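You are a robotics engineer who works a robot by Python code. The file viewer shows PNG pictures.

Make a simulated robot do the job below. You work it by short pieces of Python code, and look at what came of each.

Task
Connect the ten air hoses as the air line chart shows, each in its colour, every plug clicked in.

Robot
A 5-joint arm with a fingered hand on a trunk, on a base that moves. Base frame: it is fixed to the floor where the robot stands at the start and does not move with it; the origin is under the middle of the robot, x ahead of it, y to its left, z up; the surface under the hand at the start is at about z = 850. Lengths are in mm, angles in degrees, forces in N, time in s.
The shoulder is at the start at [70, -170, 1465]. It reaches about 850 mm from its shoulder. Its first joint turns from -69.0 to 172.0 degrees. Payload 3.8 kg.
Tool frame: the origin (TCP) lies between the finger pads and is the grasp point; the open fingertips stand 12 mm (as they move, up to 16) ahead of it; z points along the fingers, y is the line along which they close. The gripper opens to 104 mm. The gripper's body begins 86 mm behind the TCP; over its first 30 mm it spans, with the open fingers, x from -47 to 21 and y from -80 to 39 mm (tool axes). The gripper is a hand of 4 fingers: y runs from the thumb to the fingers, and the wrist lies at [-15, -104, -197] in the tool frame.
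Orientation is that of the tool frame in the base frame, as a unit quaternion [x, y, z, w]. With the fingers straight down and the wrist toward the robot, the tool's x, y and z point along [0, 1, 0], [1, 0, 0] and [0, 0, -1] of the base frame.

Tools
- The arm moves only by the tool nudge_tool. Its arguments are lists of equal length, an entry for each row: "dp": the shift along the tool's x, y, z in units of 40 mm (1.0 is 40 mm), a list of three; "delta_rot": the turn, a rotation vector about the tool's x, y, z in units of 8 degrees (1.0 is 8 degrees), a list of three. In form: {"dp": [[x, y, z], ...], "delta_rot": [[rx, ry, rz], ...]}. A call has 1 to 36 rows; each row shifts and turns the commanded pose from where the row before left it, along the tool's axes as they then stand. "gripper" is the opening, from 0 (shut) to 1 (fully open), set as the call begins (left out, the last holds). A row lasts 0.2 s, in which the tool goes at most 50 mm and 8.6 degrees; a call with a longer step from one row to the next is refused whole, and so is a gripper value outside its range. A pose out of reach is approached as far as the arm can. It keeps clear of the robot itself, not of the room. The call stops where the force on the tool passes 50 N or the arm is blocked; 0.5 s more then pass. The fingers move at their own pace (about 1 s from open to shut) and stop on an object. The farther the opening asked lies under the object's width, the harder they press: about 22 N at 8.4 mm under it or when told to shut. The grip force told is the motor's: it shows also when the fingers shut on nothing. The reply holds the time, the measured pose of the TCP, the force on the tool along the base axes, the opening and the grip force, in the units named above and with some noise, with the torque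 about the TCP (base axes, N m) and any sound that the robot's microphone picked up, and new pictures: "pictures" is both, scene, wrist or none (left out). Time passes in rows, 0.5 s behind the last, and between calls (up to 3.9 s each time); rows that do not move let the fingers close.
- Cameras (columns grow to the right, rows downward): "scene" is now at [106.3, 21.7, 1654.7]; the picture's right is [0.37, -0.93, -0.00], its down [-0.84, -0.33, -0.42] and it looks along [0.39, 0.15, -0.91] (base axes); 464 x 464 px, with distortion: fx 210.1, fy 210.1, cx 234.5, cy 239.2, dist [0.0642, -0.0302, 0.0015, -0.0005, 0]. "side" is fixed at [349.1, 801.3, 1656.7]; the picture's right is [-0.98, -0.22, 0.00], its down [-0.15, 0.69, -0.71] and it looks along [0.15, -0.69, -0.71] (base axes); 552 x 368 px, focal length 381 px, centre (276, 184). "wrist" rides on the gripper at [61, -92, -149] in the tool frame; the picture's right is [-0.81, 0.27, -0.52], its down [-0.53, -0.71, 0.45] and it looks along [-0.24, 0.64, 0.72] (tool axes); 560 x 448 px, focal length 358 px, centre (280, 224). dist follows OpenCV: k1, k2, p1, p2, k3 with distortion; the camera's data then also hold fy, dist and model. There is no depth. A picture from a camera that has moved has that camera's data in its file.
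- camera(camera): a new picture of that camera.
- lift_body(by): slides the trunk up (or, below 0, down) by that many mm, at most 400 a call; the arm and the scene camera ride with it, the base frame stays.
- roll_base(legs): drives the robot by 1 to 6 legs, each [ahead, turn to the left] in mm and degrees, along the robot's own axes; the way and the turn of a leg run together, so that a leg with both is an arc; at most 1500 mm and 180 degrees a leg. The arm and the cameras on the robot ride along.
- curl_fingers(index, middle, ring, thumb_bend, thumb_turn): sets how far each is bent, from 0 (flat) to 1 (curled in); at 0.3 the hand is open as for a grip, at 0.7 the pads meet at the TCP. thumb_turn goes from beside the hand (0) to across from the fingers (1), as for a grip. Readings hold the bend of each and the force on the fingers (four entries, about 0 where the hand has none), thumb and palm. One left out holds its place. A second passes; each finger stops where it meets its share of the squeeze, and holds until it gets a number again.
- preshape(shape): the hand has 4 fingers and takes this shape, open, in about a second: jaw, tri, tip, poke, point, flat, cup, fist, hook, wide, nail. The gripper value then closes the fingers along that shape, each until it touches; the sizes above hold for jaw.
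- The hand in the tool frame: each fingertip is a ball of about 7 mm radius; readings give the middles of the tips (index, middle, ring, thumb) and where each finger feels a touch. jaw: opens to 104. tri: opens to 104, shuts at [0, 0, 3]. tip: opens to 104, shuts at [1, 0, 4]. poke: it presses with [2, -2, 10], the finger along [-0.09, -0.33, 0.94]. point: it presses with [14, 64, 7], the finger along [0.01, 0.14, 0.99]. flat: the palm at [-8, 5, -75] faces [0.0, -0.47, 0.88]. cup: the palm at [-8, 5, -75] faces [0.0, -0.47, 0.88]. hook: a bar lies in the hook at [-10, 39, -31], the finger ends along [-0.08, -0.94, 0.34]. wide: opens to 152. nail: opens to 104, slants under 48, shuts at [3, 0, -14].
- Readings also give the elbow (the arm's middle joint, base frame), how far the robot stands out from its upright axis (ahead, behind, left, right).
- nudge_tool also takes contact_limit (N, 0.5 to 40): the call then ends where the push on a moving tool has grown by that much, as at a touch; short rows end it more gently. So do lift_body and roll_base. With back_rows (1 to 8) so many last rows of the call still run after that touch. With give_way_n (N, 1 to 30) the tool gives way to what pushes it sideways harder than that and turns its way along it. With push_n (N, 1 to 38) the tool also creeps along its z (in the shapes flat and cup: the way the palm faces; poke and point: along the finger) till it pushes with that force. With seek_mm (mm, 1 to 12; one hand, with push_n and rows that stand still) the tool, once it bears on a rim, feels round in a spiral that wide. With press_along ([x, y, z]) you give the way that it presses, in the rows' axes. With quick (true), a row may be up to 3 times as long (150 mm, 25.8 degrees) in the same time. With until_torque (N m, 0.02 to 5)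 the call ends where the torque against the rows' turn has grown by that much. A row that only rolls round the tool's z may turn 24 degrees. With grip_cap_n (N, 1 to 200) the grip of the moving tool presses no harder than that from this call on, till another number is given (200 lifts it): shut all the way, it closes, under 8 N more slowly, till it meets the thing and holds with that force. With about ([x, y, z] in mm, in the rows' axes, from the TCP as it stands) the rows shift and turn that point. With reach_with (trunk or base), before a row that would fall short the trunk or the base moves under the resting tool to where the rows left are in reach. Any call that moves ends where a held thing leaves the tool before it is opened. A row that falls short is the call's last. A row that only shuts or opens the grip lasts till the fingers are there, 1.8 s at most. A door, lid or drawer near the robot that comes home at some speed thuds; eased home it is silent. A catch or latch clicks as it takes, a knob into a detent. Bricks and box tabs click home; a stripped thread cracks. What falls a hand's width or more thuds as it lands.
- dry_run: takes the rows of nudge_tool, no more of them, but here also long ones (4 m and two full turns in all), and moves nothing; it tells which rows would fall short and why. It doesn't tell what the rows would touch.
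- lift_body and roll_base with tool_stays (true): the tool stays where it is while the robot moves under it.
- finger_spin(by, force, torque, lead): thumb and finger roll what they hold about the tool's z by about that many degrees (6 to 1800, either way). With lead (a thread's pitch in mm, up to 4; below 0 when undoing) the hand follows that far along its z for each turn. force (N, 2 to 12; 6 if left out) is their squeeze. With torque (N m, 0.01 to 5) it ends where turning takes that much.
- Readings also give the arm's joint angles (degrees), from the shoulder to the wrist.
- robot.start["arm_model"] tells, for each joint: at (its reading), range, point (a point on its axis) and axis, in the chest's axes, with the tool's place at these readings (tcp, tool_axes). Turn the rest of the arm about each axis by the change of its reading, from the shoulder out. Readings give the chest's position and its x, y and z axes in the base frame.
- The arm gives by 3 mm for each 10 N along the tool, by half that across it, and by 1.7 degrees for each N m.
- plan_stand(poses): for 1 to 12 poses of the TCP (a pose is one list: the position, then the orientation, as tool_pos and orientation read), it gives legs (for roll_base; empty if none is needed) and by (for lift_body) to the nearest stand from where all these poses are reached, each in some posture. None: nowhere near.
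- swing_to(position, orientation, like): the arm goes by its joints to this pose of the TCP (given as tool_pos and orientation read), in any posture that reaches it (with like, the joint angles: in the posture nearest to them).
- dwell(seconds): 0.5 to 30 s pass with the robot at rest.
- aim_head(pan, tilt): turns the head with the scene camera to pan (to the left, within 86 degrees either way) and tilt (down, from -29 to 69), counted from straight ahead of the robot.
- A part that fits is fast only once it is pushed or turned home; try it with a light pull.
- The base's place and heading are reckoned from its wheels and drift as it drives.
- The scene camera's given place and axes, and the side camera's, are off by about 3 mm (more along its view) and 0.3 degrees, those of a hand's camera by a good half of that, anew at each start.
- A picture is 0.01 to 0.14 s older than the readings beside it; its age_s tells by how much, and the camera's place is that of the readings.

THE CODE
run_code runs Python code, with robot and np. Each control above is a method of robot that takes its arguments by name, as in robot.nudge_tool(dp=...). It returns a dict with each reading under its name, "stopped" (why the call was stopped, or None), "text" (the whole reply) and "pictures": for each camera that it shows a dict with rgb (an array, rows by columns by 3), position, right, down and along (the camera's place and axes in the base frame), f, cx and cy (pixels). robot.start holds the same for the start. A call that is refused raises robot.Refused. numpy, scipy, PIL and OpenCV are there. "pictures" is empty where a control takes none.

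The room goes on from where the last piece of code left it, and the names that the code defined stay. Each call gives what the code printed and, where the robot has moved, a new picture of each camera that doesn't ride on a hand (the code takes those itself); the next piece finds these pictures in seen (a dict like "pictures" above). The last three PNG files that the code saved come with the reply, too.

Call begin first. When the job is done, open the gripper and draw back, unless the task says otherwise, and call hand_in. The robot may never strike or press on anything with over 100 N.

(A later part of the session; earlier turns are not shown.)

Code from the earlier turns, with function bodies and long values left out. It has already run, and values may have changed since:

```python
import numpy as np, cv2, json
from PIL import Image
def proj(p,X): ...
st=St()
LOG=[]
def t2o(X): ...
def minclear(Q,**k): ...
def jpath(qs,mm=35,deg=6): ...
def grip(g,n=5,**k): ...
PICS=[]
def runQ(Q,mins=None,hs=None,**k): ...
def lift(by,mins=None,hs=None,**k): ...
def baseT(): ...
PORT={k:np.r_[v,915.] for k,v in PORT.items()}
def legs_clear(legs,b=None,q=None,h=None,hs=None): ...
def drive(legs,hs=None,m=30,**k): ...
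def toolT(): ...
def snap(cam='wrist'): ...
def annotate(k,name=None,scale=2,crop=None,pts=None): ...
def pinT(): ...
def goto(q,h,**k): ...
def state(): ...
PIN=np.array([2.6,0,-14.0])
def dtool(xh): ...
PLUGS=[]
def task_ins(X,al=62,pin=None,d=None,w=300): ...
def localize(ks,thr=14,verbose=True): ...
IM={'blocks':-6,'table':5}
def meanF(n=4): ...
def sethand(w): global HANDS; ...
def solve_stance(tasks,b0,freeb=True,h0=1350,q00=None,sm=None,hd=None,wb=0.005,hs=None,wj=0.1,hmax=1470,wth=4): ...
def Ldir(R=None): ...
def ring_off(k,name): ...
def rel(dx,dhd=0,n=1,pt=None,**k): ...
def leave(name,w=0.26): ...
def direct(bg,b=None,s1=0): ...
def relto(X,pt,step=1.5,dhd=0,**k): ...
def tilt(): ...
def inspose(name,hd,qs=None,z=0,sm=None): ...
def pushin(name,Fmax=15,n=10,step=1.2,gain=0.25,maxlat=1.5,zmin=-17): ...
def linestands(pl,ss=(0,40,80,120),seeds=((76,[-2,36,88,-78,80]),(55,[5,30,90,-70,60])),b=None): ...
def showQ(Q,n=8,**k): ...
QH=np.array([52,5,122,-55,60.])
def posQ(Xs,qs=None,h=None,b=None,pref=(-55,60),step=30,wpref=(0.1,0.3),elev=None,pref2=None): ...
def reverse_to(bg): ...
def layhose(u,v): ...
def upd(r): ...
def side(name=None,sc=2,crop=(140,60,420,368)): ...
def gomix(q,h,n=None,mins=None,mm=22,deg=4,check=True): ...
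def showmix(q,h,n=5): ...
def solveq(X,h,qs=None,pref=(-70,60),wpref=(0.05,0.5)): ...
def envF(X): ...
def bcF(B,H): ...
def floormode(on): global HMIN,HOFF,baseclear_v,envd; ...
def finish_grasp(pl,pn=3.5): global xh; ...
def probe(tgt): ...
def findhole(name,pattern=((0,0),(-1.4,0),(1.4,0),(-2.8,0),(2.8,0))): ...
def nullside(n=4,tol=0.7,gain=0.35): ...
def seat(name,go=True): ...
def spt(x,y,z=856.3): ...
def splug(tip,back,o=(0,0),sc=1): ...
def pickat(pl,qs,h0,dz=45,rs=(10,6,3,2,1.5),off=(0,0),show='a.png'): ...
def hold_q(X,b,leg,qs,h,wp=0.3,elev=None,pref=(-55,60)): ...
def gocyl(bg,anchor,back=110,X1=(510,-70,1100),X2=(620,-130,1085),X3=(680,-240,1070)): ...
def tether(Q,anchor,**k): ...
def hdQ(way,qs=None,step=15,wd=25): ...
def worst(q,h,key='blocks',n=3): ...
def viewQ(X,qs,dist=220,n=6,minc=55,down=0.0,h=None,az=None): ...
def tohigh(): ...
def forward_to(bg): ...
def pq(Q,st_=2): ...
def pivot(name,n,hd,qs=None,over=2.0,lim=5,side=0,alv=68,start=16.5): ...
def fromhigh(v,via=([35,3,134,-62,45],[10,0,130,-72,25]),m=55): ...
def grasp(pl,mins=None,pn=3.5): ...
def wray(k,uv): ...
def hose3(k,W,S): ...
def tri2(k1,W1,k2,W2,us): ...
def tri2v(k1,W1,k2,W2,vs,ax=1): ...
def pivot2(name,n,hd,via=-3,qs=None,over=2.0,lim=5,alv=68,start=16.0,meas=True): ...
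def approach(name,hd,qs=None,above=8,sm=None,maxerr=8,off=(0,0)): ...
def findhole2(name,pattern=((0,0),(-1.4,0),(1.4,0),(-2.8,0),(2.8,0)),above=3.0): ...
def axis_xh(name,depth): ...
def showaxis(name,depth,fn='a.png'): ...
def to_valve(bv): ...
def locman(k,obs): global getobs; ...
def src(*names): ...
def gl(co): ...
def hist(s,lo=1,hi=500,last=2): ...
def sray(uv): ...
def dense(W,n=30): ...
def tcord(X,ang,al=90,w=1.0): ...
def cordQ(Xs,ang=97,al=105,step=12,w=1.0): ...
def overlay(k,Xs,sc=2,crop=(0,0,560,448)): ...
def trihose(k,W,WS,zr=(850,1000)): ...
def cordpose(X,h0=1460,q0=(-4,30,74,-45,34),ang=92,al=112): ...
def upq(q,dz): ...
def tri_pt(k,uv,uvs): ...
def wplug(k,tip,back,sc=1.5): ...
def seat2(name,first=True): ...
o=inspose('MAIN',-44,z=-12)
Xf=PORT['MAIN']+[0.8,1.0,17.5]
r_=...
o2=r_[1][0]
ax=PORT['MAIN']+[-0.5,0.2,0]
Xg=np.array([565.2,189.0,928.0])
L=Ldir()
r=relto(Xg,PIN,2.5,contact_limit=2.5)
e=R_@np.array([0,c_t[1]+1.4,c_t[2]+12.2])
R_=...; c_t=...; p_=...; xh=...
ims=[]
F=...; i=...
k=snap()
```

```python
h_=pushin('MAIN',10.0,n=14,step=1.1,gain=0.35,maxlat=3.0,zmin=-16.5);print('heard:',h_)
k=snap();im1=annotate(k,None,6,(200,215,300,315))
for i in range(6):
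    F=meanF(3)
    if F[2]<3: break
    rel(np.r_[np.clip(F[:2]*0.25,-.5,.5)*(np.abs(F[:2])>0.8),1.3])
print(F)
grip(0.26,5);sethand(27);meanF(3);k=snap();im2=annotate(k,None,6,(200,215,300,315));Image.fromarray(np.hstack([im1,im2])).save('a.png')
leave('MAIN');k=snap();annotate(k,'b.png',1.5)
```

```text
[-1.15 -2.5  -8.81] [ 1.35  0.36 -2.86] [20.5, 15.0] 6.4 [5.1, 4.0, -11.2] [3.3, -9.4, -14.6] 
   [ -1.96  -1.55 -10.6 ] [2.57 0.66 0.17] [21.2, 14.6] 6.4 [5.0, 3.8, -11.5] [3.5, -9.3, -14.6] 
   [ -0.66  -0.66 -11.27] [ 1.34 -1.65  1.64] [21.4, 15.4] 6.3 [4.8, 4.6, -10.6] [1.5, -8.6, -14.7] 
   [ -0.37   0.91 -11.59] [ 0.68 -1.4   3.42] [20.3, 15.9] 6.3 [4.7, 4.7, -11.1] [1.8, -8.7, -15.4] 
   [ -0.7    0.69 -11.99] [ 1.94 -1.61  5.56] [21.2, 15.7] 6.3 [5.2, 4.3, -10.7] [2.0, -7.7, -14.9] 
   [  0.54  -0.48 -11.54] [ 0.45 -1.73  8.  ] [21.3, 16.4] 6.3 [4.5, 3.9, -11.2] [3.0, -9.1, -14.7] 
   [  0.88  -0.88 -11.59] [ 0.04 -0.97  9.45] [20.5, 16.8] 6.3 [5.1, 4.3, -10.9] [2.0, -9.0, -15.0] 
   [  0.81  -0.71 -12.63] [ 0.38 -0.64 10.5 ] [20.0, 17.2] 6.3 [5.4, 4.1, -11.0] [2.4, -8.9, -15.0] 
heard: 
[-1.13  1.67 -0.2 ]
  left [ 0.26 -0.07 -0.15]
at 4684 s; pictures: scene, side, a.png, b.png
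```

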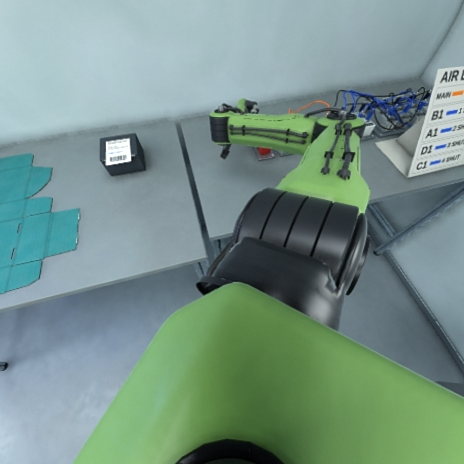

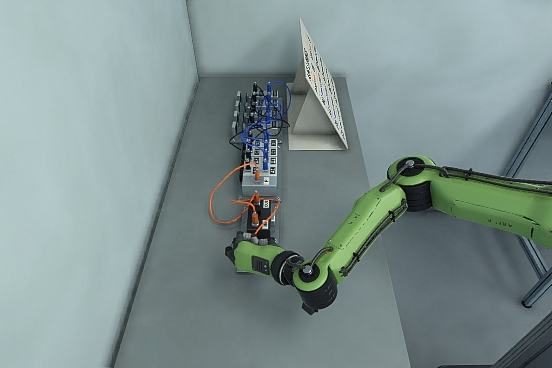

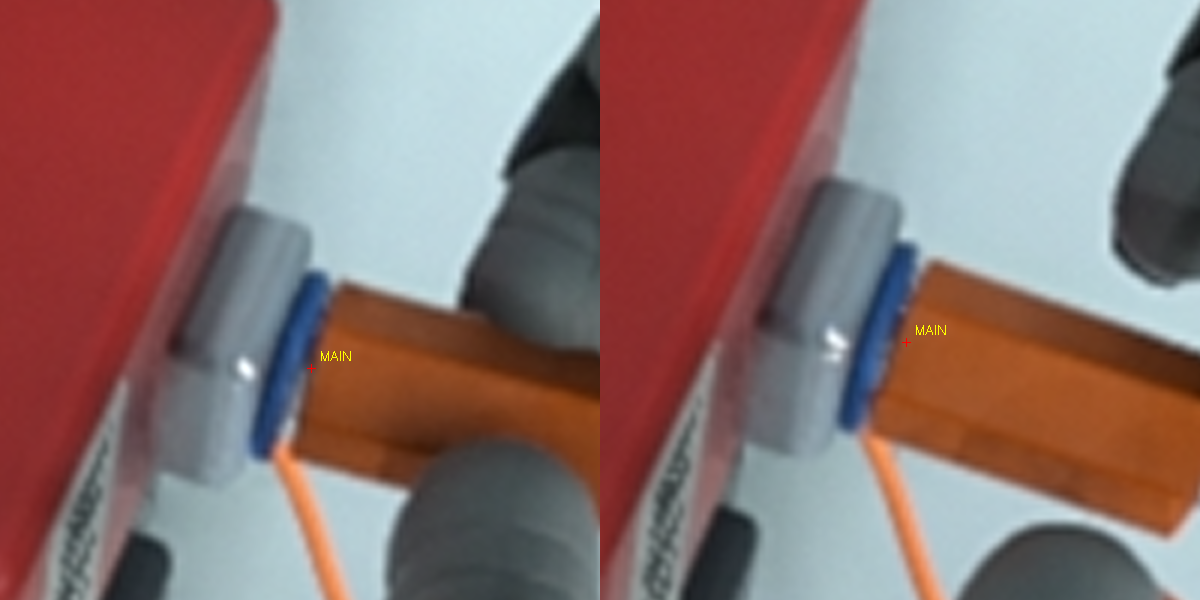

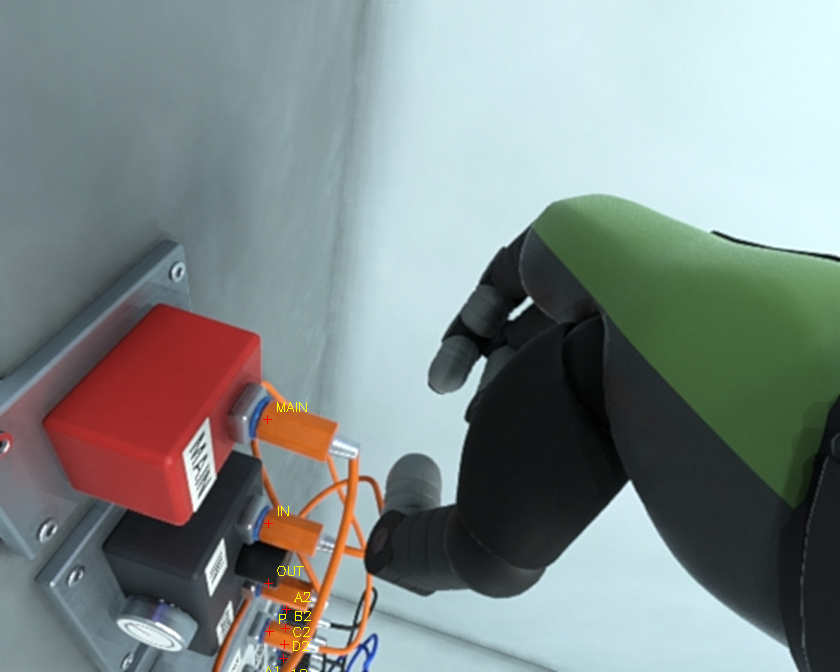

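```python
rel([-10,25,5],n=3);lift(200,mins=IM);lift(1484-st.cp[2],mins=IM);print(meanF(3));state()
tohigh();print(st.q,pinT())
legs=direct([-186,200,47]);print(legs,legs_clear(legs))
side('a.png',5,(195,70,305,290))
```

```text
[ 0.25  0.01 -0.25]
  pin [ 553.29  240.98 1236.67] F [-0.2, -0.4, -0.2] [0.25, 0.05, -0.25] w 27.3 ff 0.0 [0.1, 0.1, 0.1, 0.1, 0.0, 0.1] tips [[1.8, 21.1, -12.5], [1.8, -21.2, -14.6]] touch None h 1485.4
[ 52.5   4.9 122.  -55.6  59.8] [ 354.46  779.14 1682.14]
[[0.0, 40.669712272727736], [-259.78644742571083, 0.0], [0.0, -40.110199110229814]] {'table': 398.4256986177499, 'chart': 571.0254822511846, 'back': 445.273886774464, 'right': 809.6355375074195, 'blocks': 392.0865294075757, 'base': 44.116190691813586}
at 4697 s; pictures: scene, side, a.png
```

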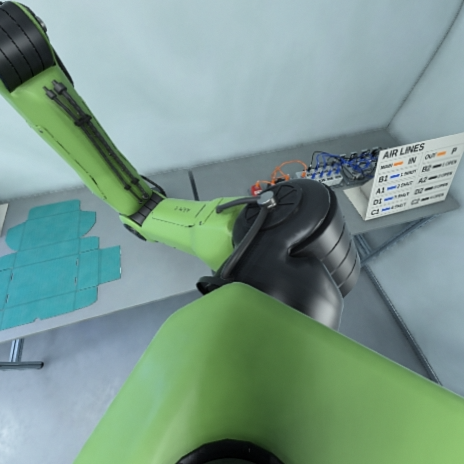

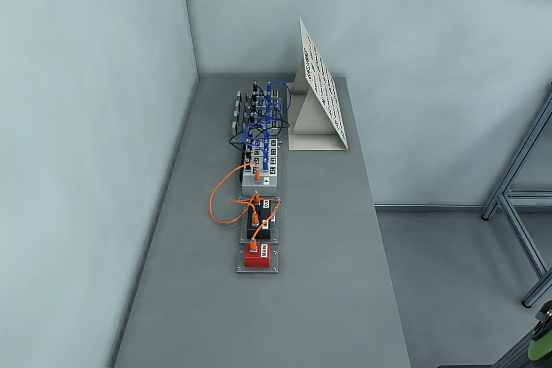

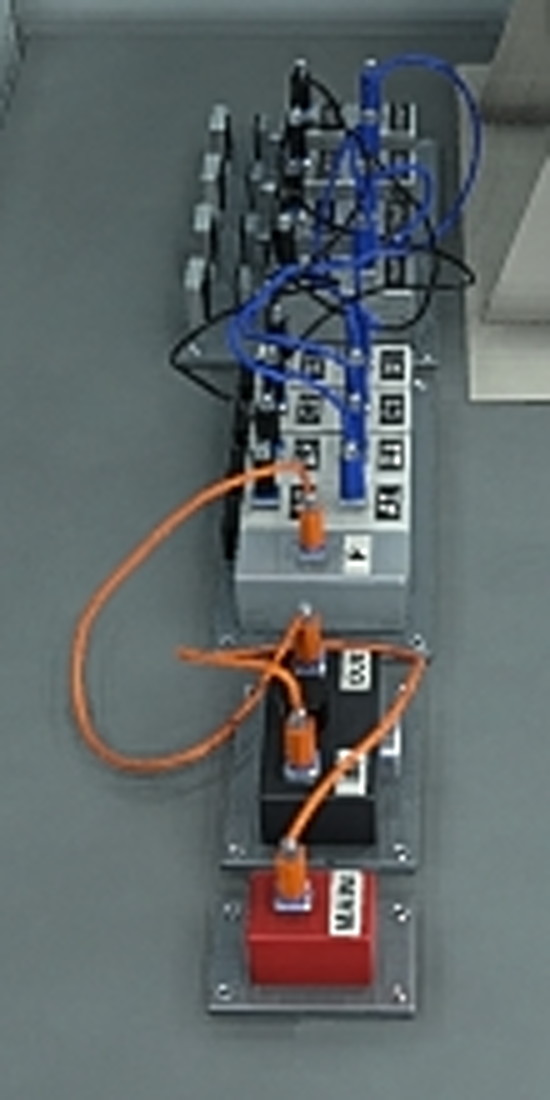

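```python
drive(legs)
v1=viewQ([575,-150,925],np.array([-25,40,100,-70,70.]),dist=260,minc=90)
v2=viewQ([575,-400,925],np.array([-35,50,70,-60,70.]),dist=300,minc=90)
print(minclear(jpath([st.q,[35,3,134,-62,45],[10,0,130,-72,25],v1],35,6)),minclear(jpath([v1,v2],20,4)))
```

```text
t 4702.9 stop None | T [ 350.41  524.7  1679.62] q [ 52.4   4.9 121.8 -55.1  60.1] h 1485.5 F [-0.1, 0.4, -0.2] w 27.3 ff 0.0 
   base [-193.55  193.61   45.74]
view [-23.  63.  68. -53.  59.] cam [ 428.  -14. 1091.] pin [ 522. -151. 1042.] 0.4 [181, 107, 275, 567, 90]
view [  7.  62.  49. -86.  65.] cam [ 555.  -30. 1180.] pin [ 526. -194. 1131.] 1133.9 [265, 83, 272, 511, 172]
{'table': 111, 'chart': 107, 'back': 275, 'right': 567, 'blocks': 54} {'table': 181, 'chart': 83, 'back': 257, 'right': 511, 'blocks': 90}
at 4703 s; pictures: scene, side
```

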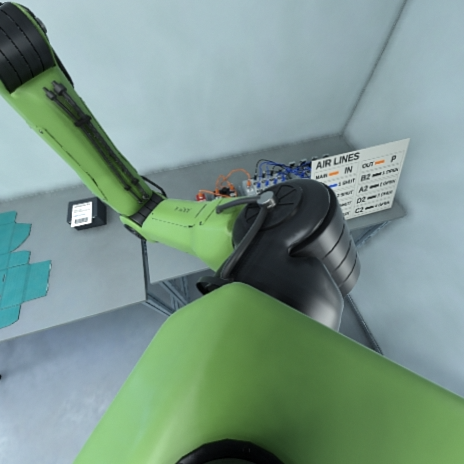

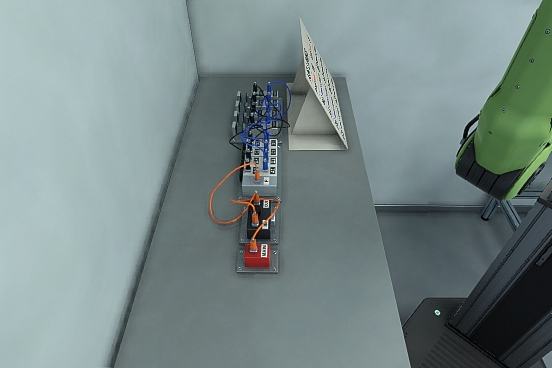

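```python
v1=viewQ([575,-150,925],np.array([-23,63,68,-53,59.]),dist=300,minc=125)
way=[st.q,[30,40,125,-55,60],[-10,60,120,-55,60],v1];P_=jpath(way,35,6);c=minclear(P_);print(c)
if c['blocks']>110 and c['chart']>80 and c['table']>100:
    runQ(P_,mins={'blocks':80,'table':60,'chart':60});meanF(3);k=snap();localize([k]);annotate(k,'b.png',2)
    Image.fromarray(cv2.resize(PICS[k]['rgb'][120:448,0:330],None,fx=3.5,fy=3.5,interpolation=cv2.INTER_CUBIC)).save('a.png')
```

```text
view [-24.  64.  82. -73.  59.] cam [ 415.   37. 1112.] pin [ 499. -109. 1074.] 6.7 [213, 127, 297, 576, 124]
{'table': 213, 'chart': 127, 'back': 285, 'right': 576, 'blocks': 124}
localize: too few 0
at 4711 s; pictures: scene, side, b.png, a.png
```

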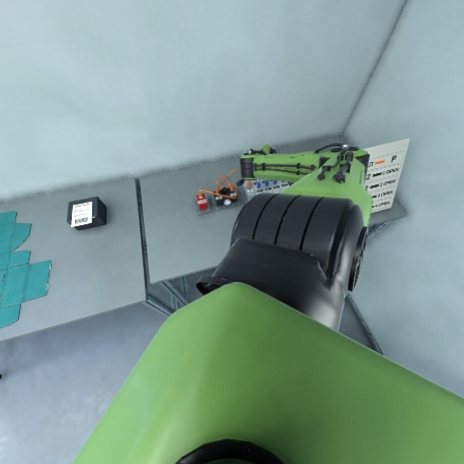

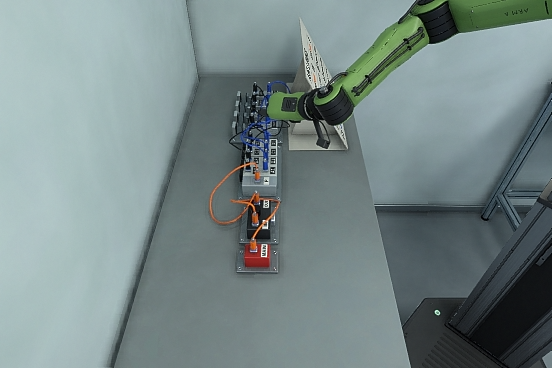

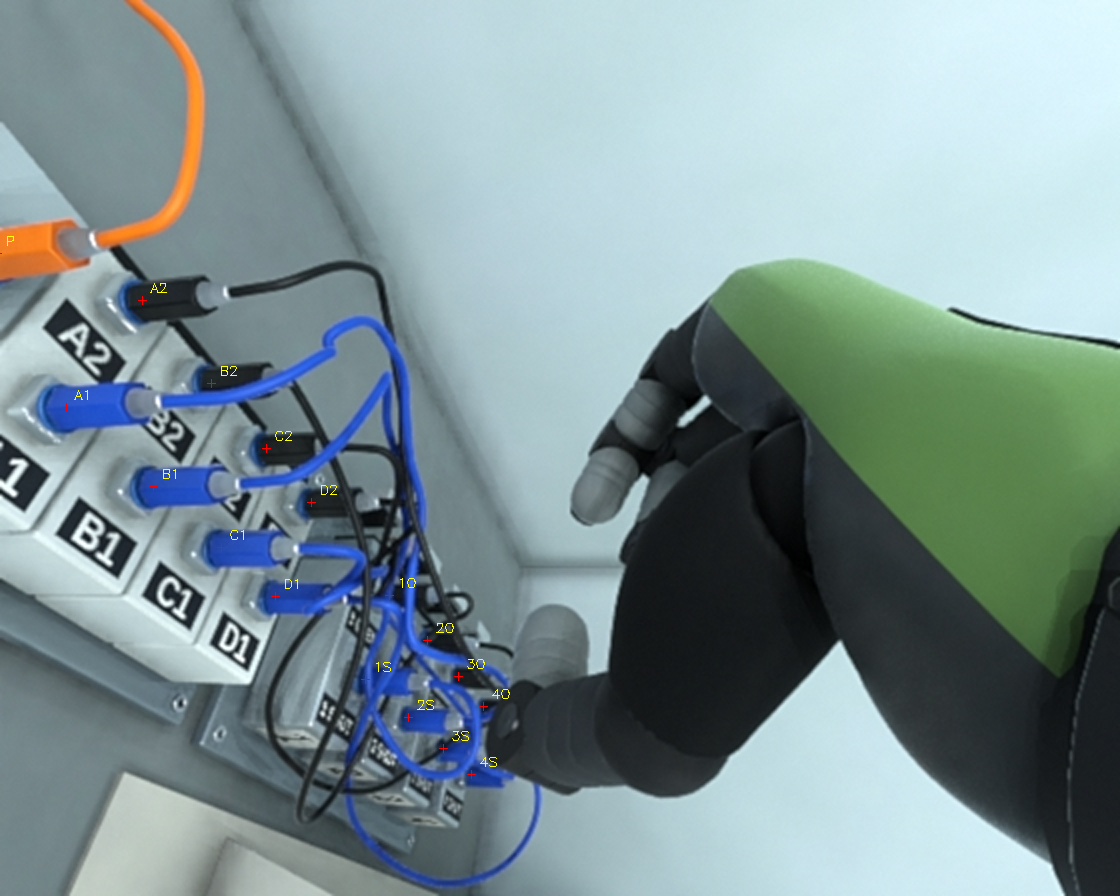

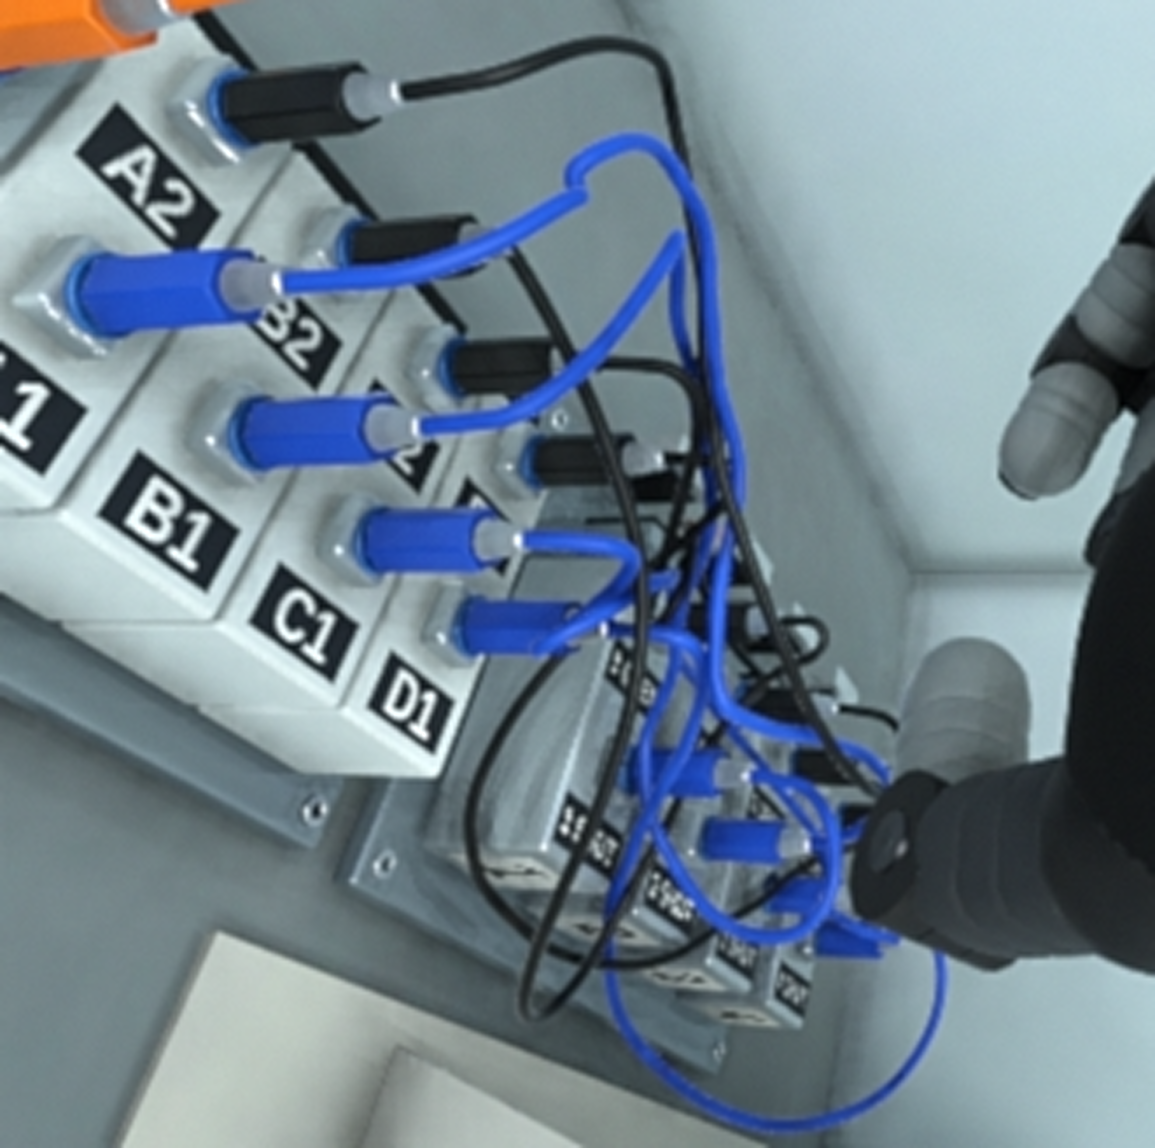

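```python
v2=viewQ([590,-400,925],np.array([15,62,45,-80,62.]),dist=450,minc=105)
P_=jpath([st.q,v2],20,4);c=minclear(P_);print(c)
if c['blocks']>110 and c['chart']>80 and c['table']>100:
    runQ(P_,mins={'blocks':80,'table':60,'chart':60});meanF(3);k=snap();annotate(k,'b.png',2)
    uv=proj(PICS[k],t2o(np.array([585,-405,930.])));x0_,y0_=int(max(0,uv[0]-100)),int(max(0,uv[1]-100))
    Image.fromarray(cv2.resize(PICS[k]['rgb'][y0_:y0_+200,x0_:x0_+200],None,fx=5.5,fy=5.5,interpolation=cv2.INTER_CUBIC)).save('a.png')
```

```text
view [ 26.  64.  30. -65.  -0.] cam [ 529.  -67. 1222.] pin [ 568. -229. 1174.] 0.9 [311, 105, 214, 489, 214]
{'table': 212, 'chart': 105, 'back': 212, 'right': 489, 'blocks': 123}
at 4715 s; pictures: scene, side, b.png, a.png
```

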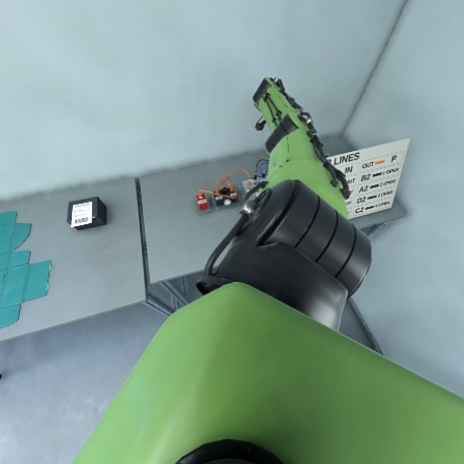

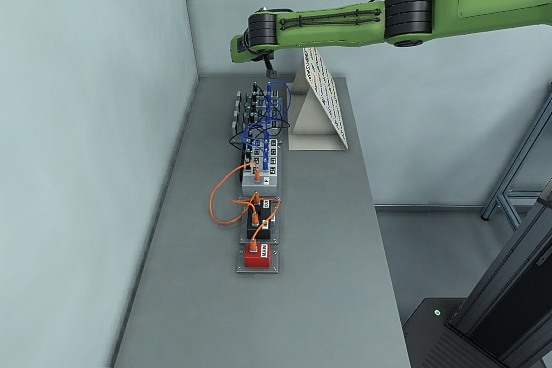

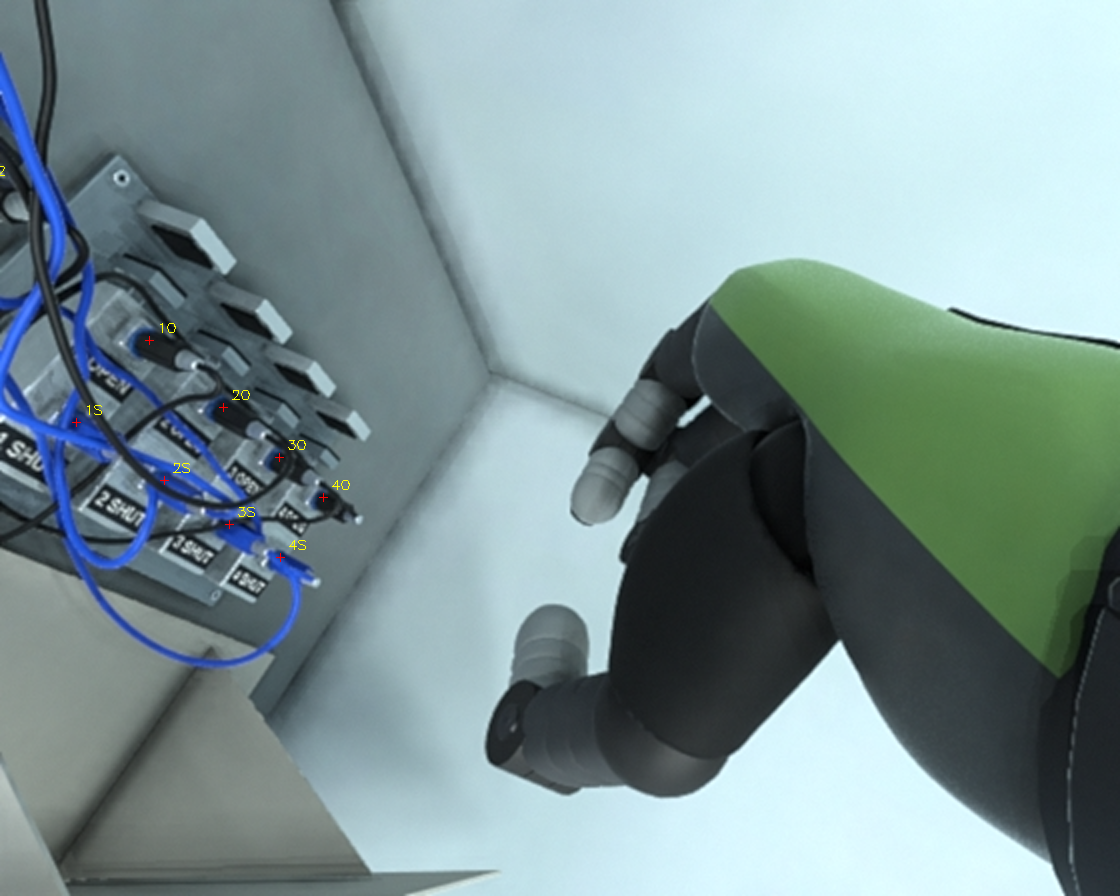

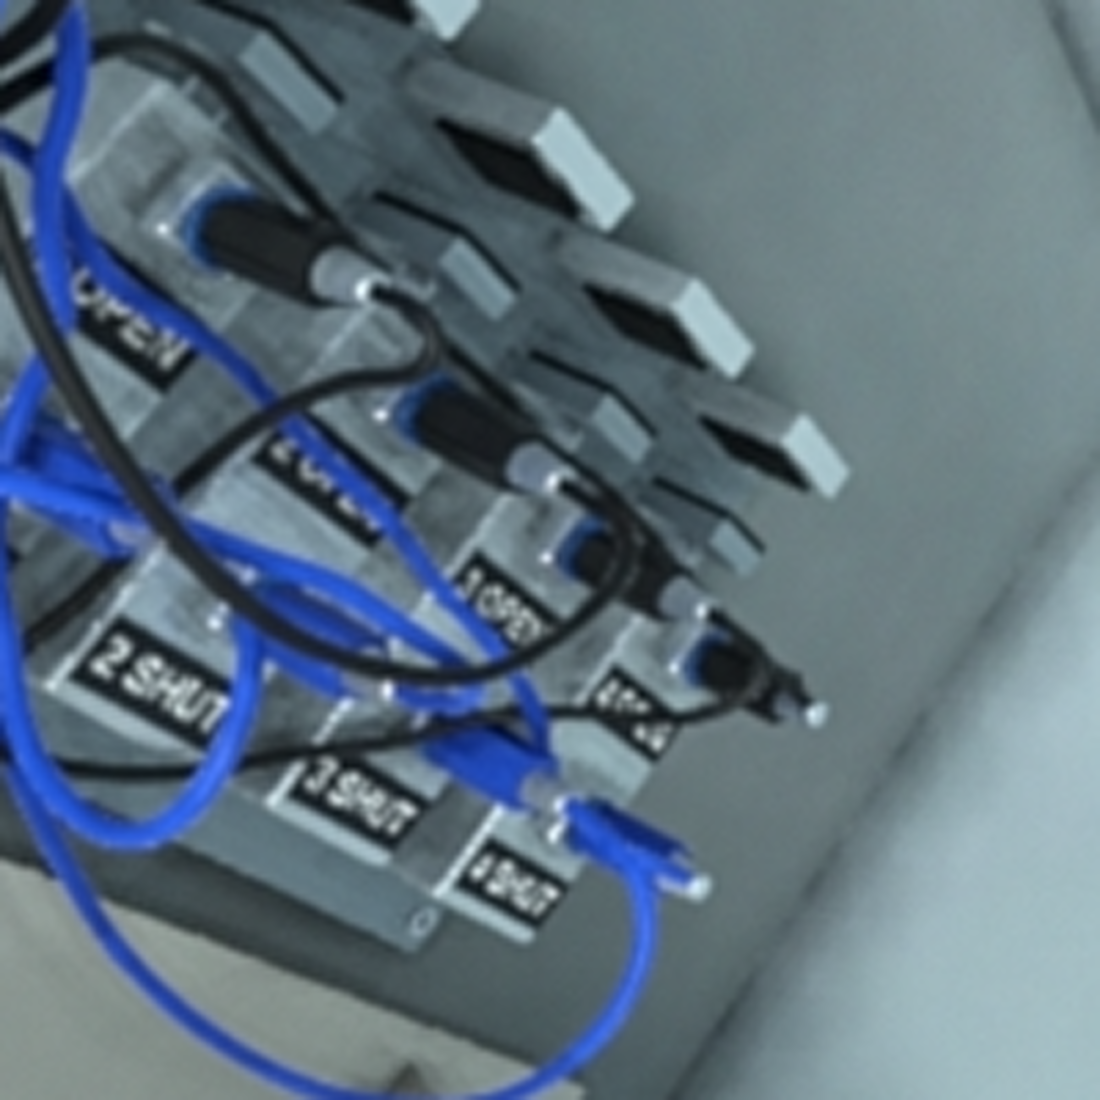

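```python
way=[st.q,v1,[-10,60,120,-55,60],[30,40,125,-55,60],QH];P_=jpath(way,30,5);c=minclear(P_);print(c)
assert c['blocks']>110 and c['chart']>80
runQ(P_,mins={'blocks':80,'table':60,'chart':60})
grip(1.0,7);sethand(104);state()
print(legs_clear([[-120,0],[0,-35]]))
drive([[-120.,0.]]);drive([[0.,-35.]])
sc=robot.camera(camera='scene')['pictures']['scene'];Image.fromarray(cv2.resize(sc['rgb'],None,fx=2.5,fy=2.5,interpolation=cv2.INTER_CUBIC)).save('a.png')
print([ (l['time_s'],l['heard']) for l in LOG if l.get('heard') and l['time_s']>4100])
print(max(np.linalg.norm(l['force']) for l in LOG if 'force' in l))
```

```text
{'table': 213, 'chart': 105, 'back': 212, 'right': 490, 'blocks': 123}
  pin [ 339.27  510.8  1681.75] F [0.5, 0.3, -0.2] [0.11, 0.01, -0.14] w 96.4 ff 0.0 [0.0, 0.1, 0.2, 0.1, 0.0, 0.1] tips [[-0.6, 56.9, 3.3], [0.1, -59.2, 0.7]] touch None h 1485.6
{'table': 397.8557235091123, 'chart': 371.17349550218086, 'back': 457.4775499739826, 'right': 626.1572646238195, 'blocks': 466.0921016328183, 'base': 45.780782268937685}
t 4733.4 stop None | T [ 259.73  433.3  1681.62] q [ 52.1   4.5 122.7 -55.5  59.7] h 1485.1 F [0.1, -1.0, 0.3] w 96.4 ff 0.1 
   base [-277.48  110.74   45.34]
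t 4736.1 stop None | T [ 351.36   68.1  1680.02] q [ 52.    4.6 122.7 -55.5  59.7] h 1484.9 F [0.0, 0.5, -0.8] w 96.4 ff 0.1 
   base [-270.08  111.36   10.24]
[(4198.5, 'snap'), (4387.0, 'snap'), (4596.9, 'snap')]
17.014699527173555
at 4737 s; pictures: scene, side, a.png
```

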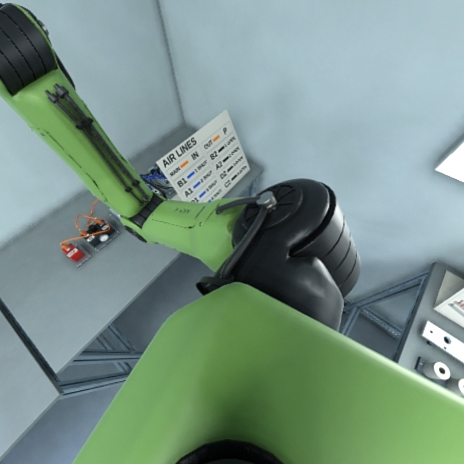

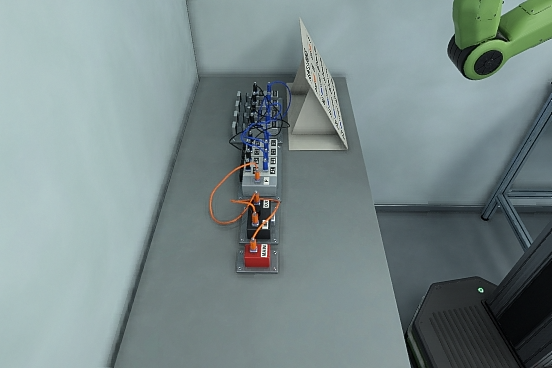

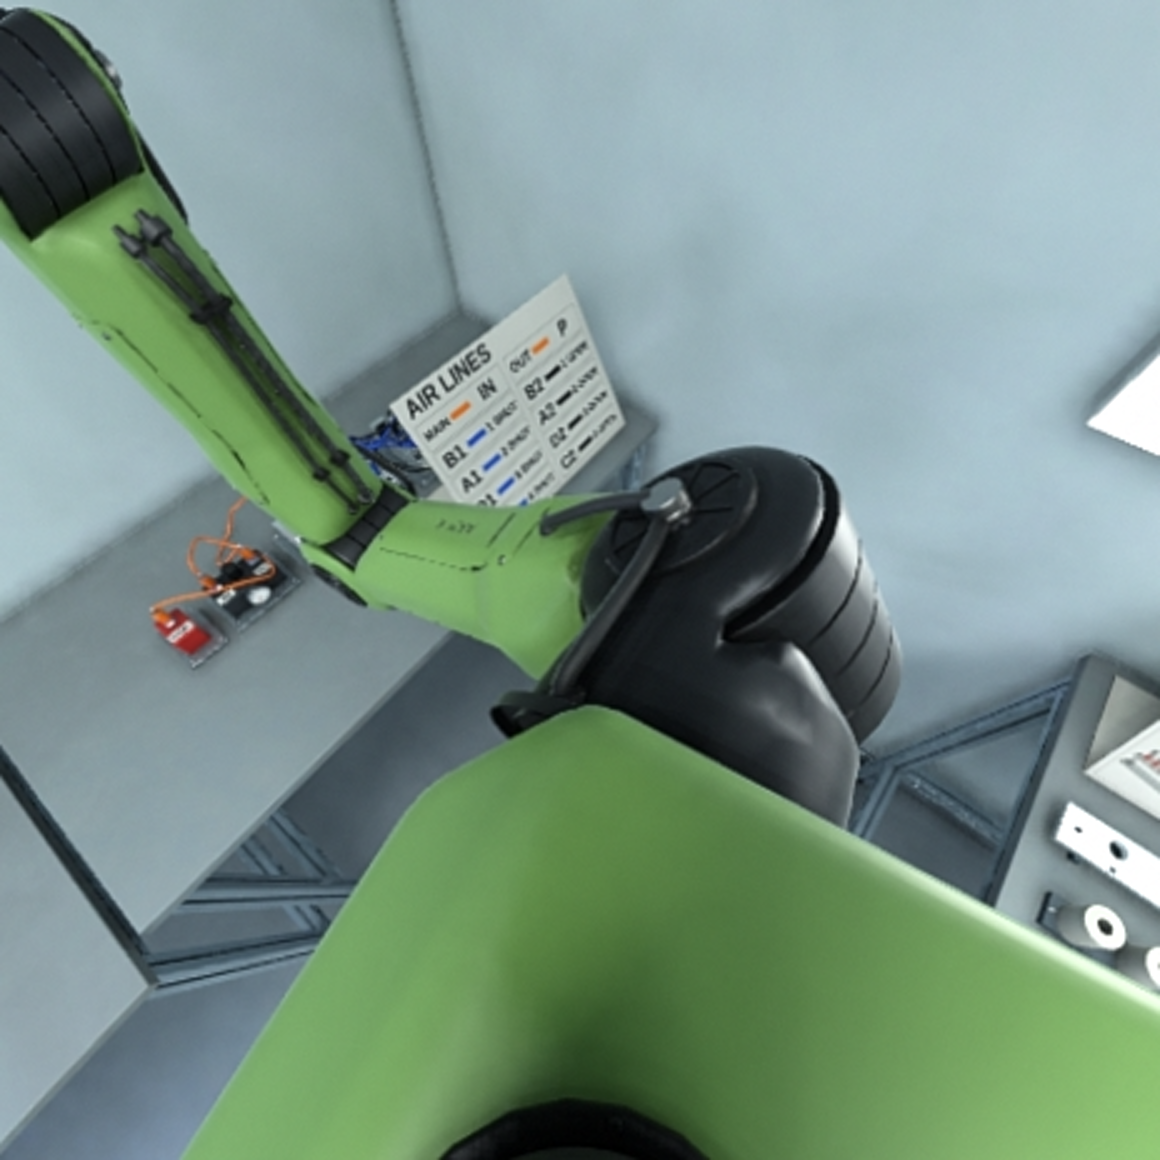

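```python
for l in LOG:
    ex={k_:v_ for k_,v_ in l.items() if 'leant' in k_}
    if ex or (l.get('heard') and 'snap' not in str(l['heard'])): print(l['time_s'],ex,l.get('heard'))
print(sum('snap' in str(l.get('heard','')) for l in LOG),len(PLUGS))
```

```text
61.4 {'the wrist leant on something, up to 8 N': ''} None
61.7 {'the wrist leant on something, up to 6 N': ''} None
62.6 {'the wrist leant on something, up to 5 N': ''} None
890.4 {} thud, thud
3314.6 {} thud, thud
20 20
at 4737 s; pictures: none, as the robot has not moved
```

Request:
hand_in()

```text
Handed in.
```

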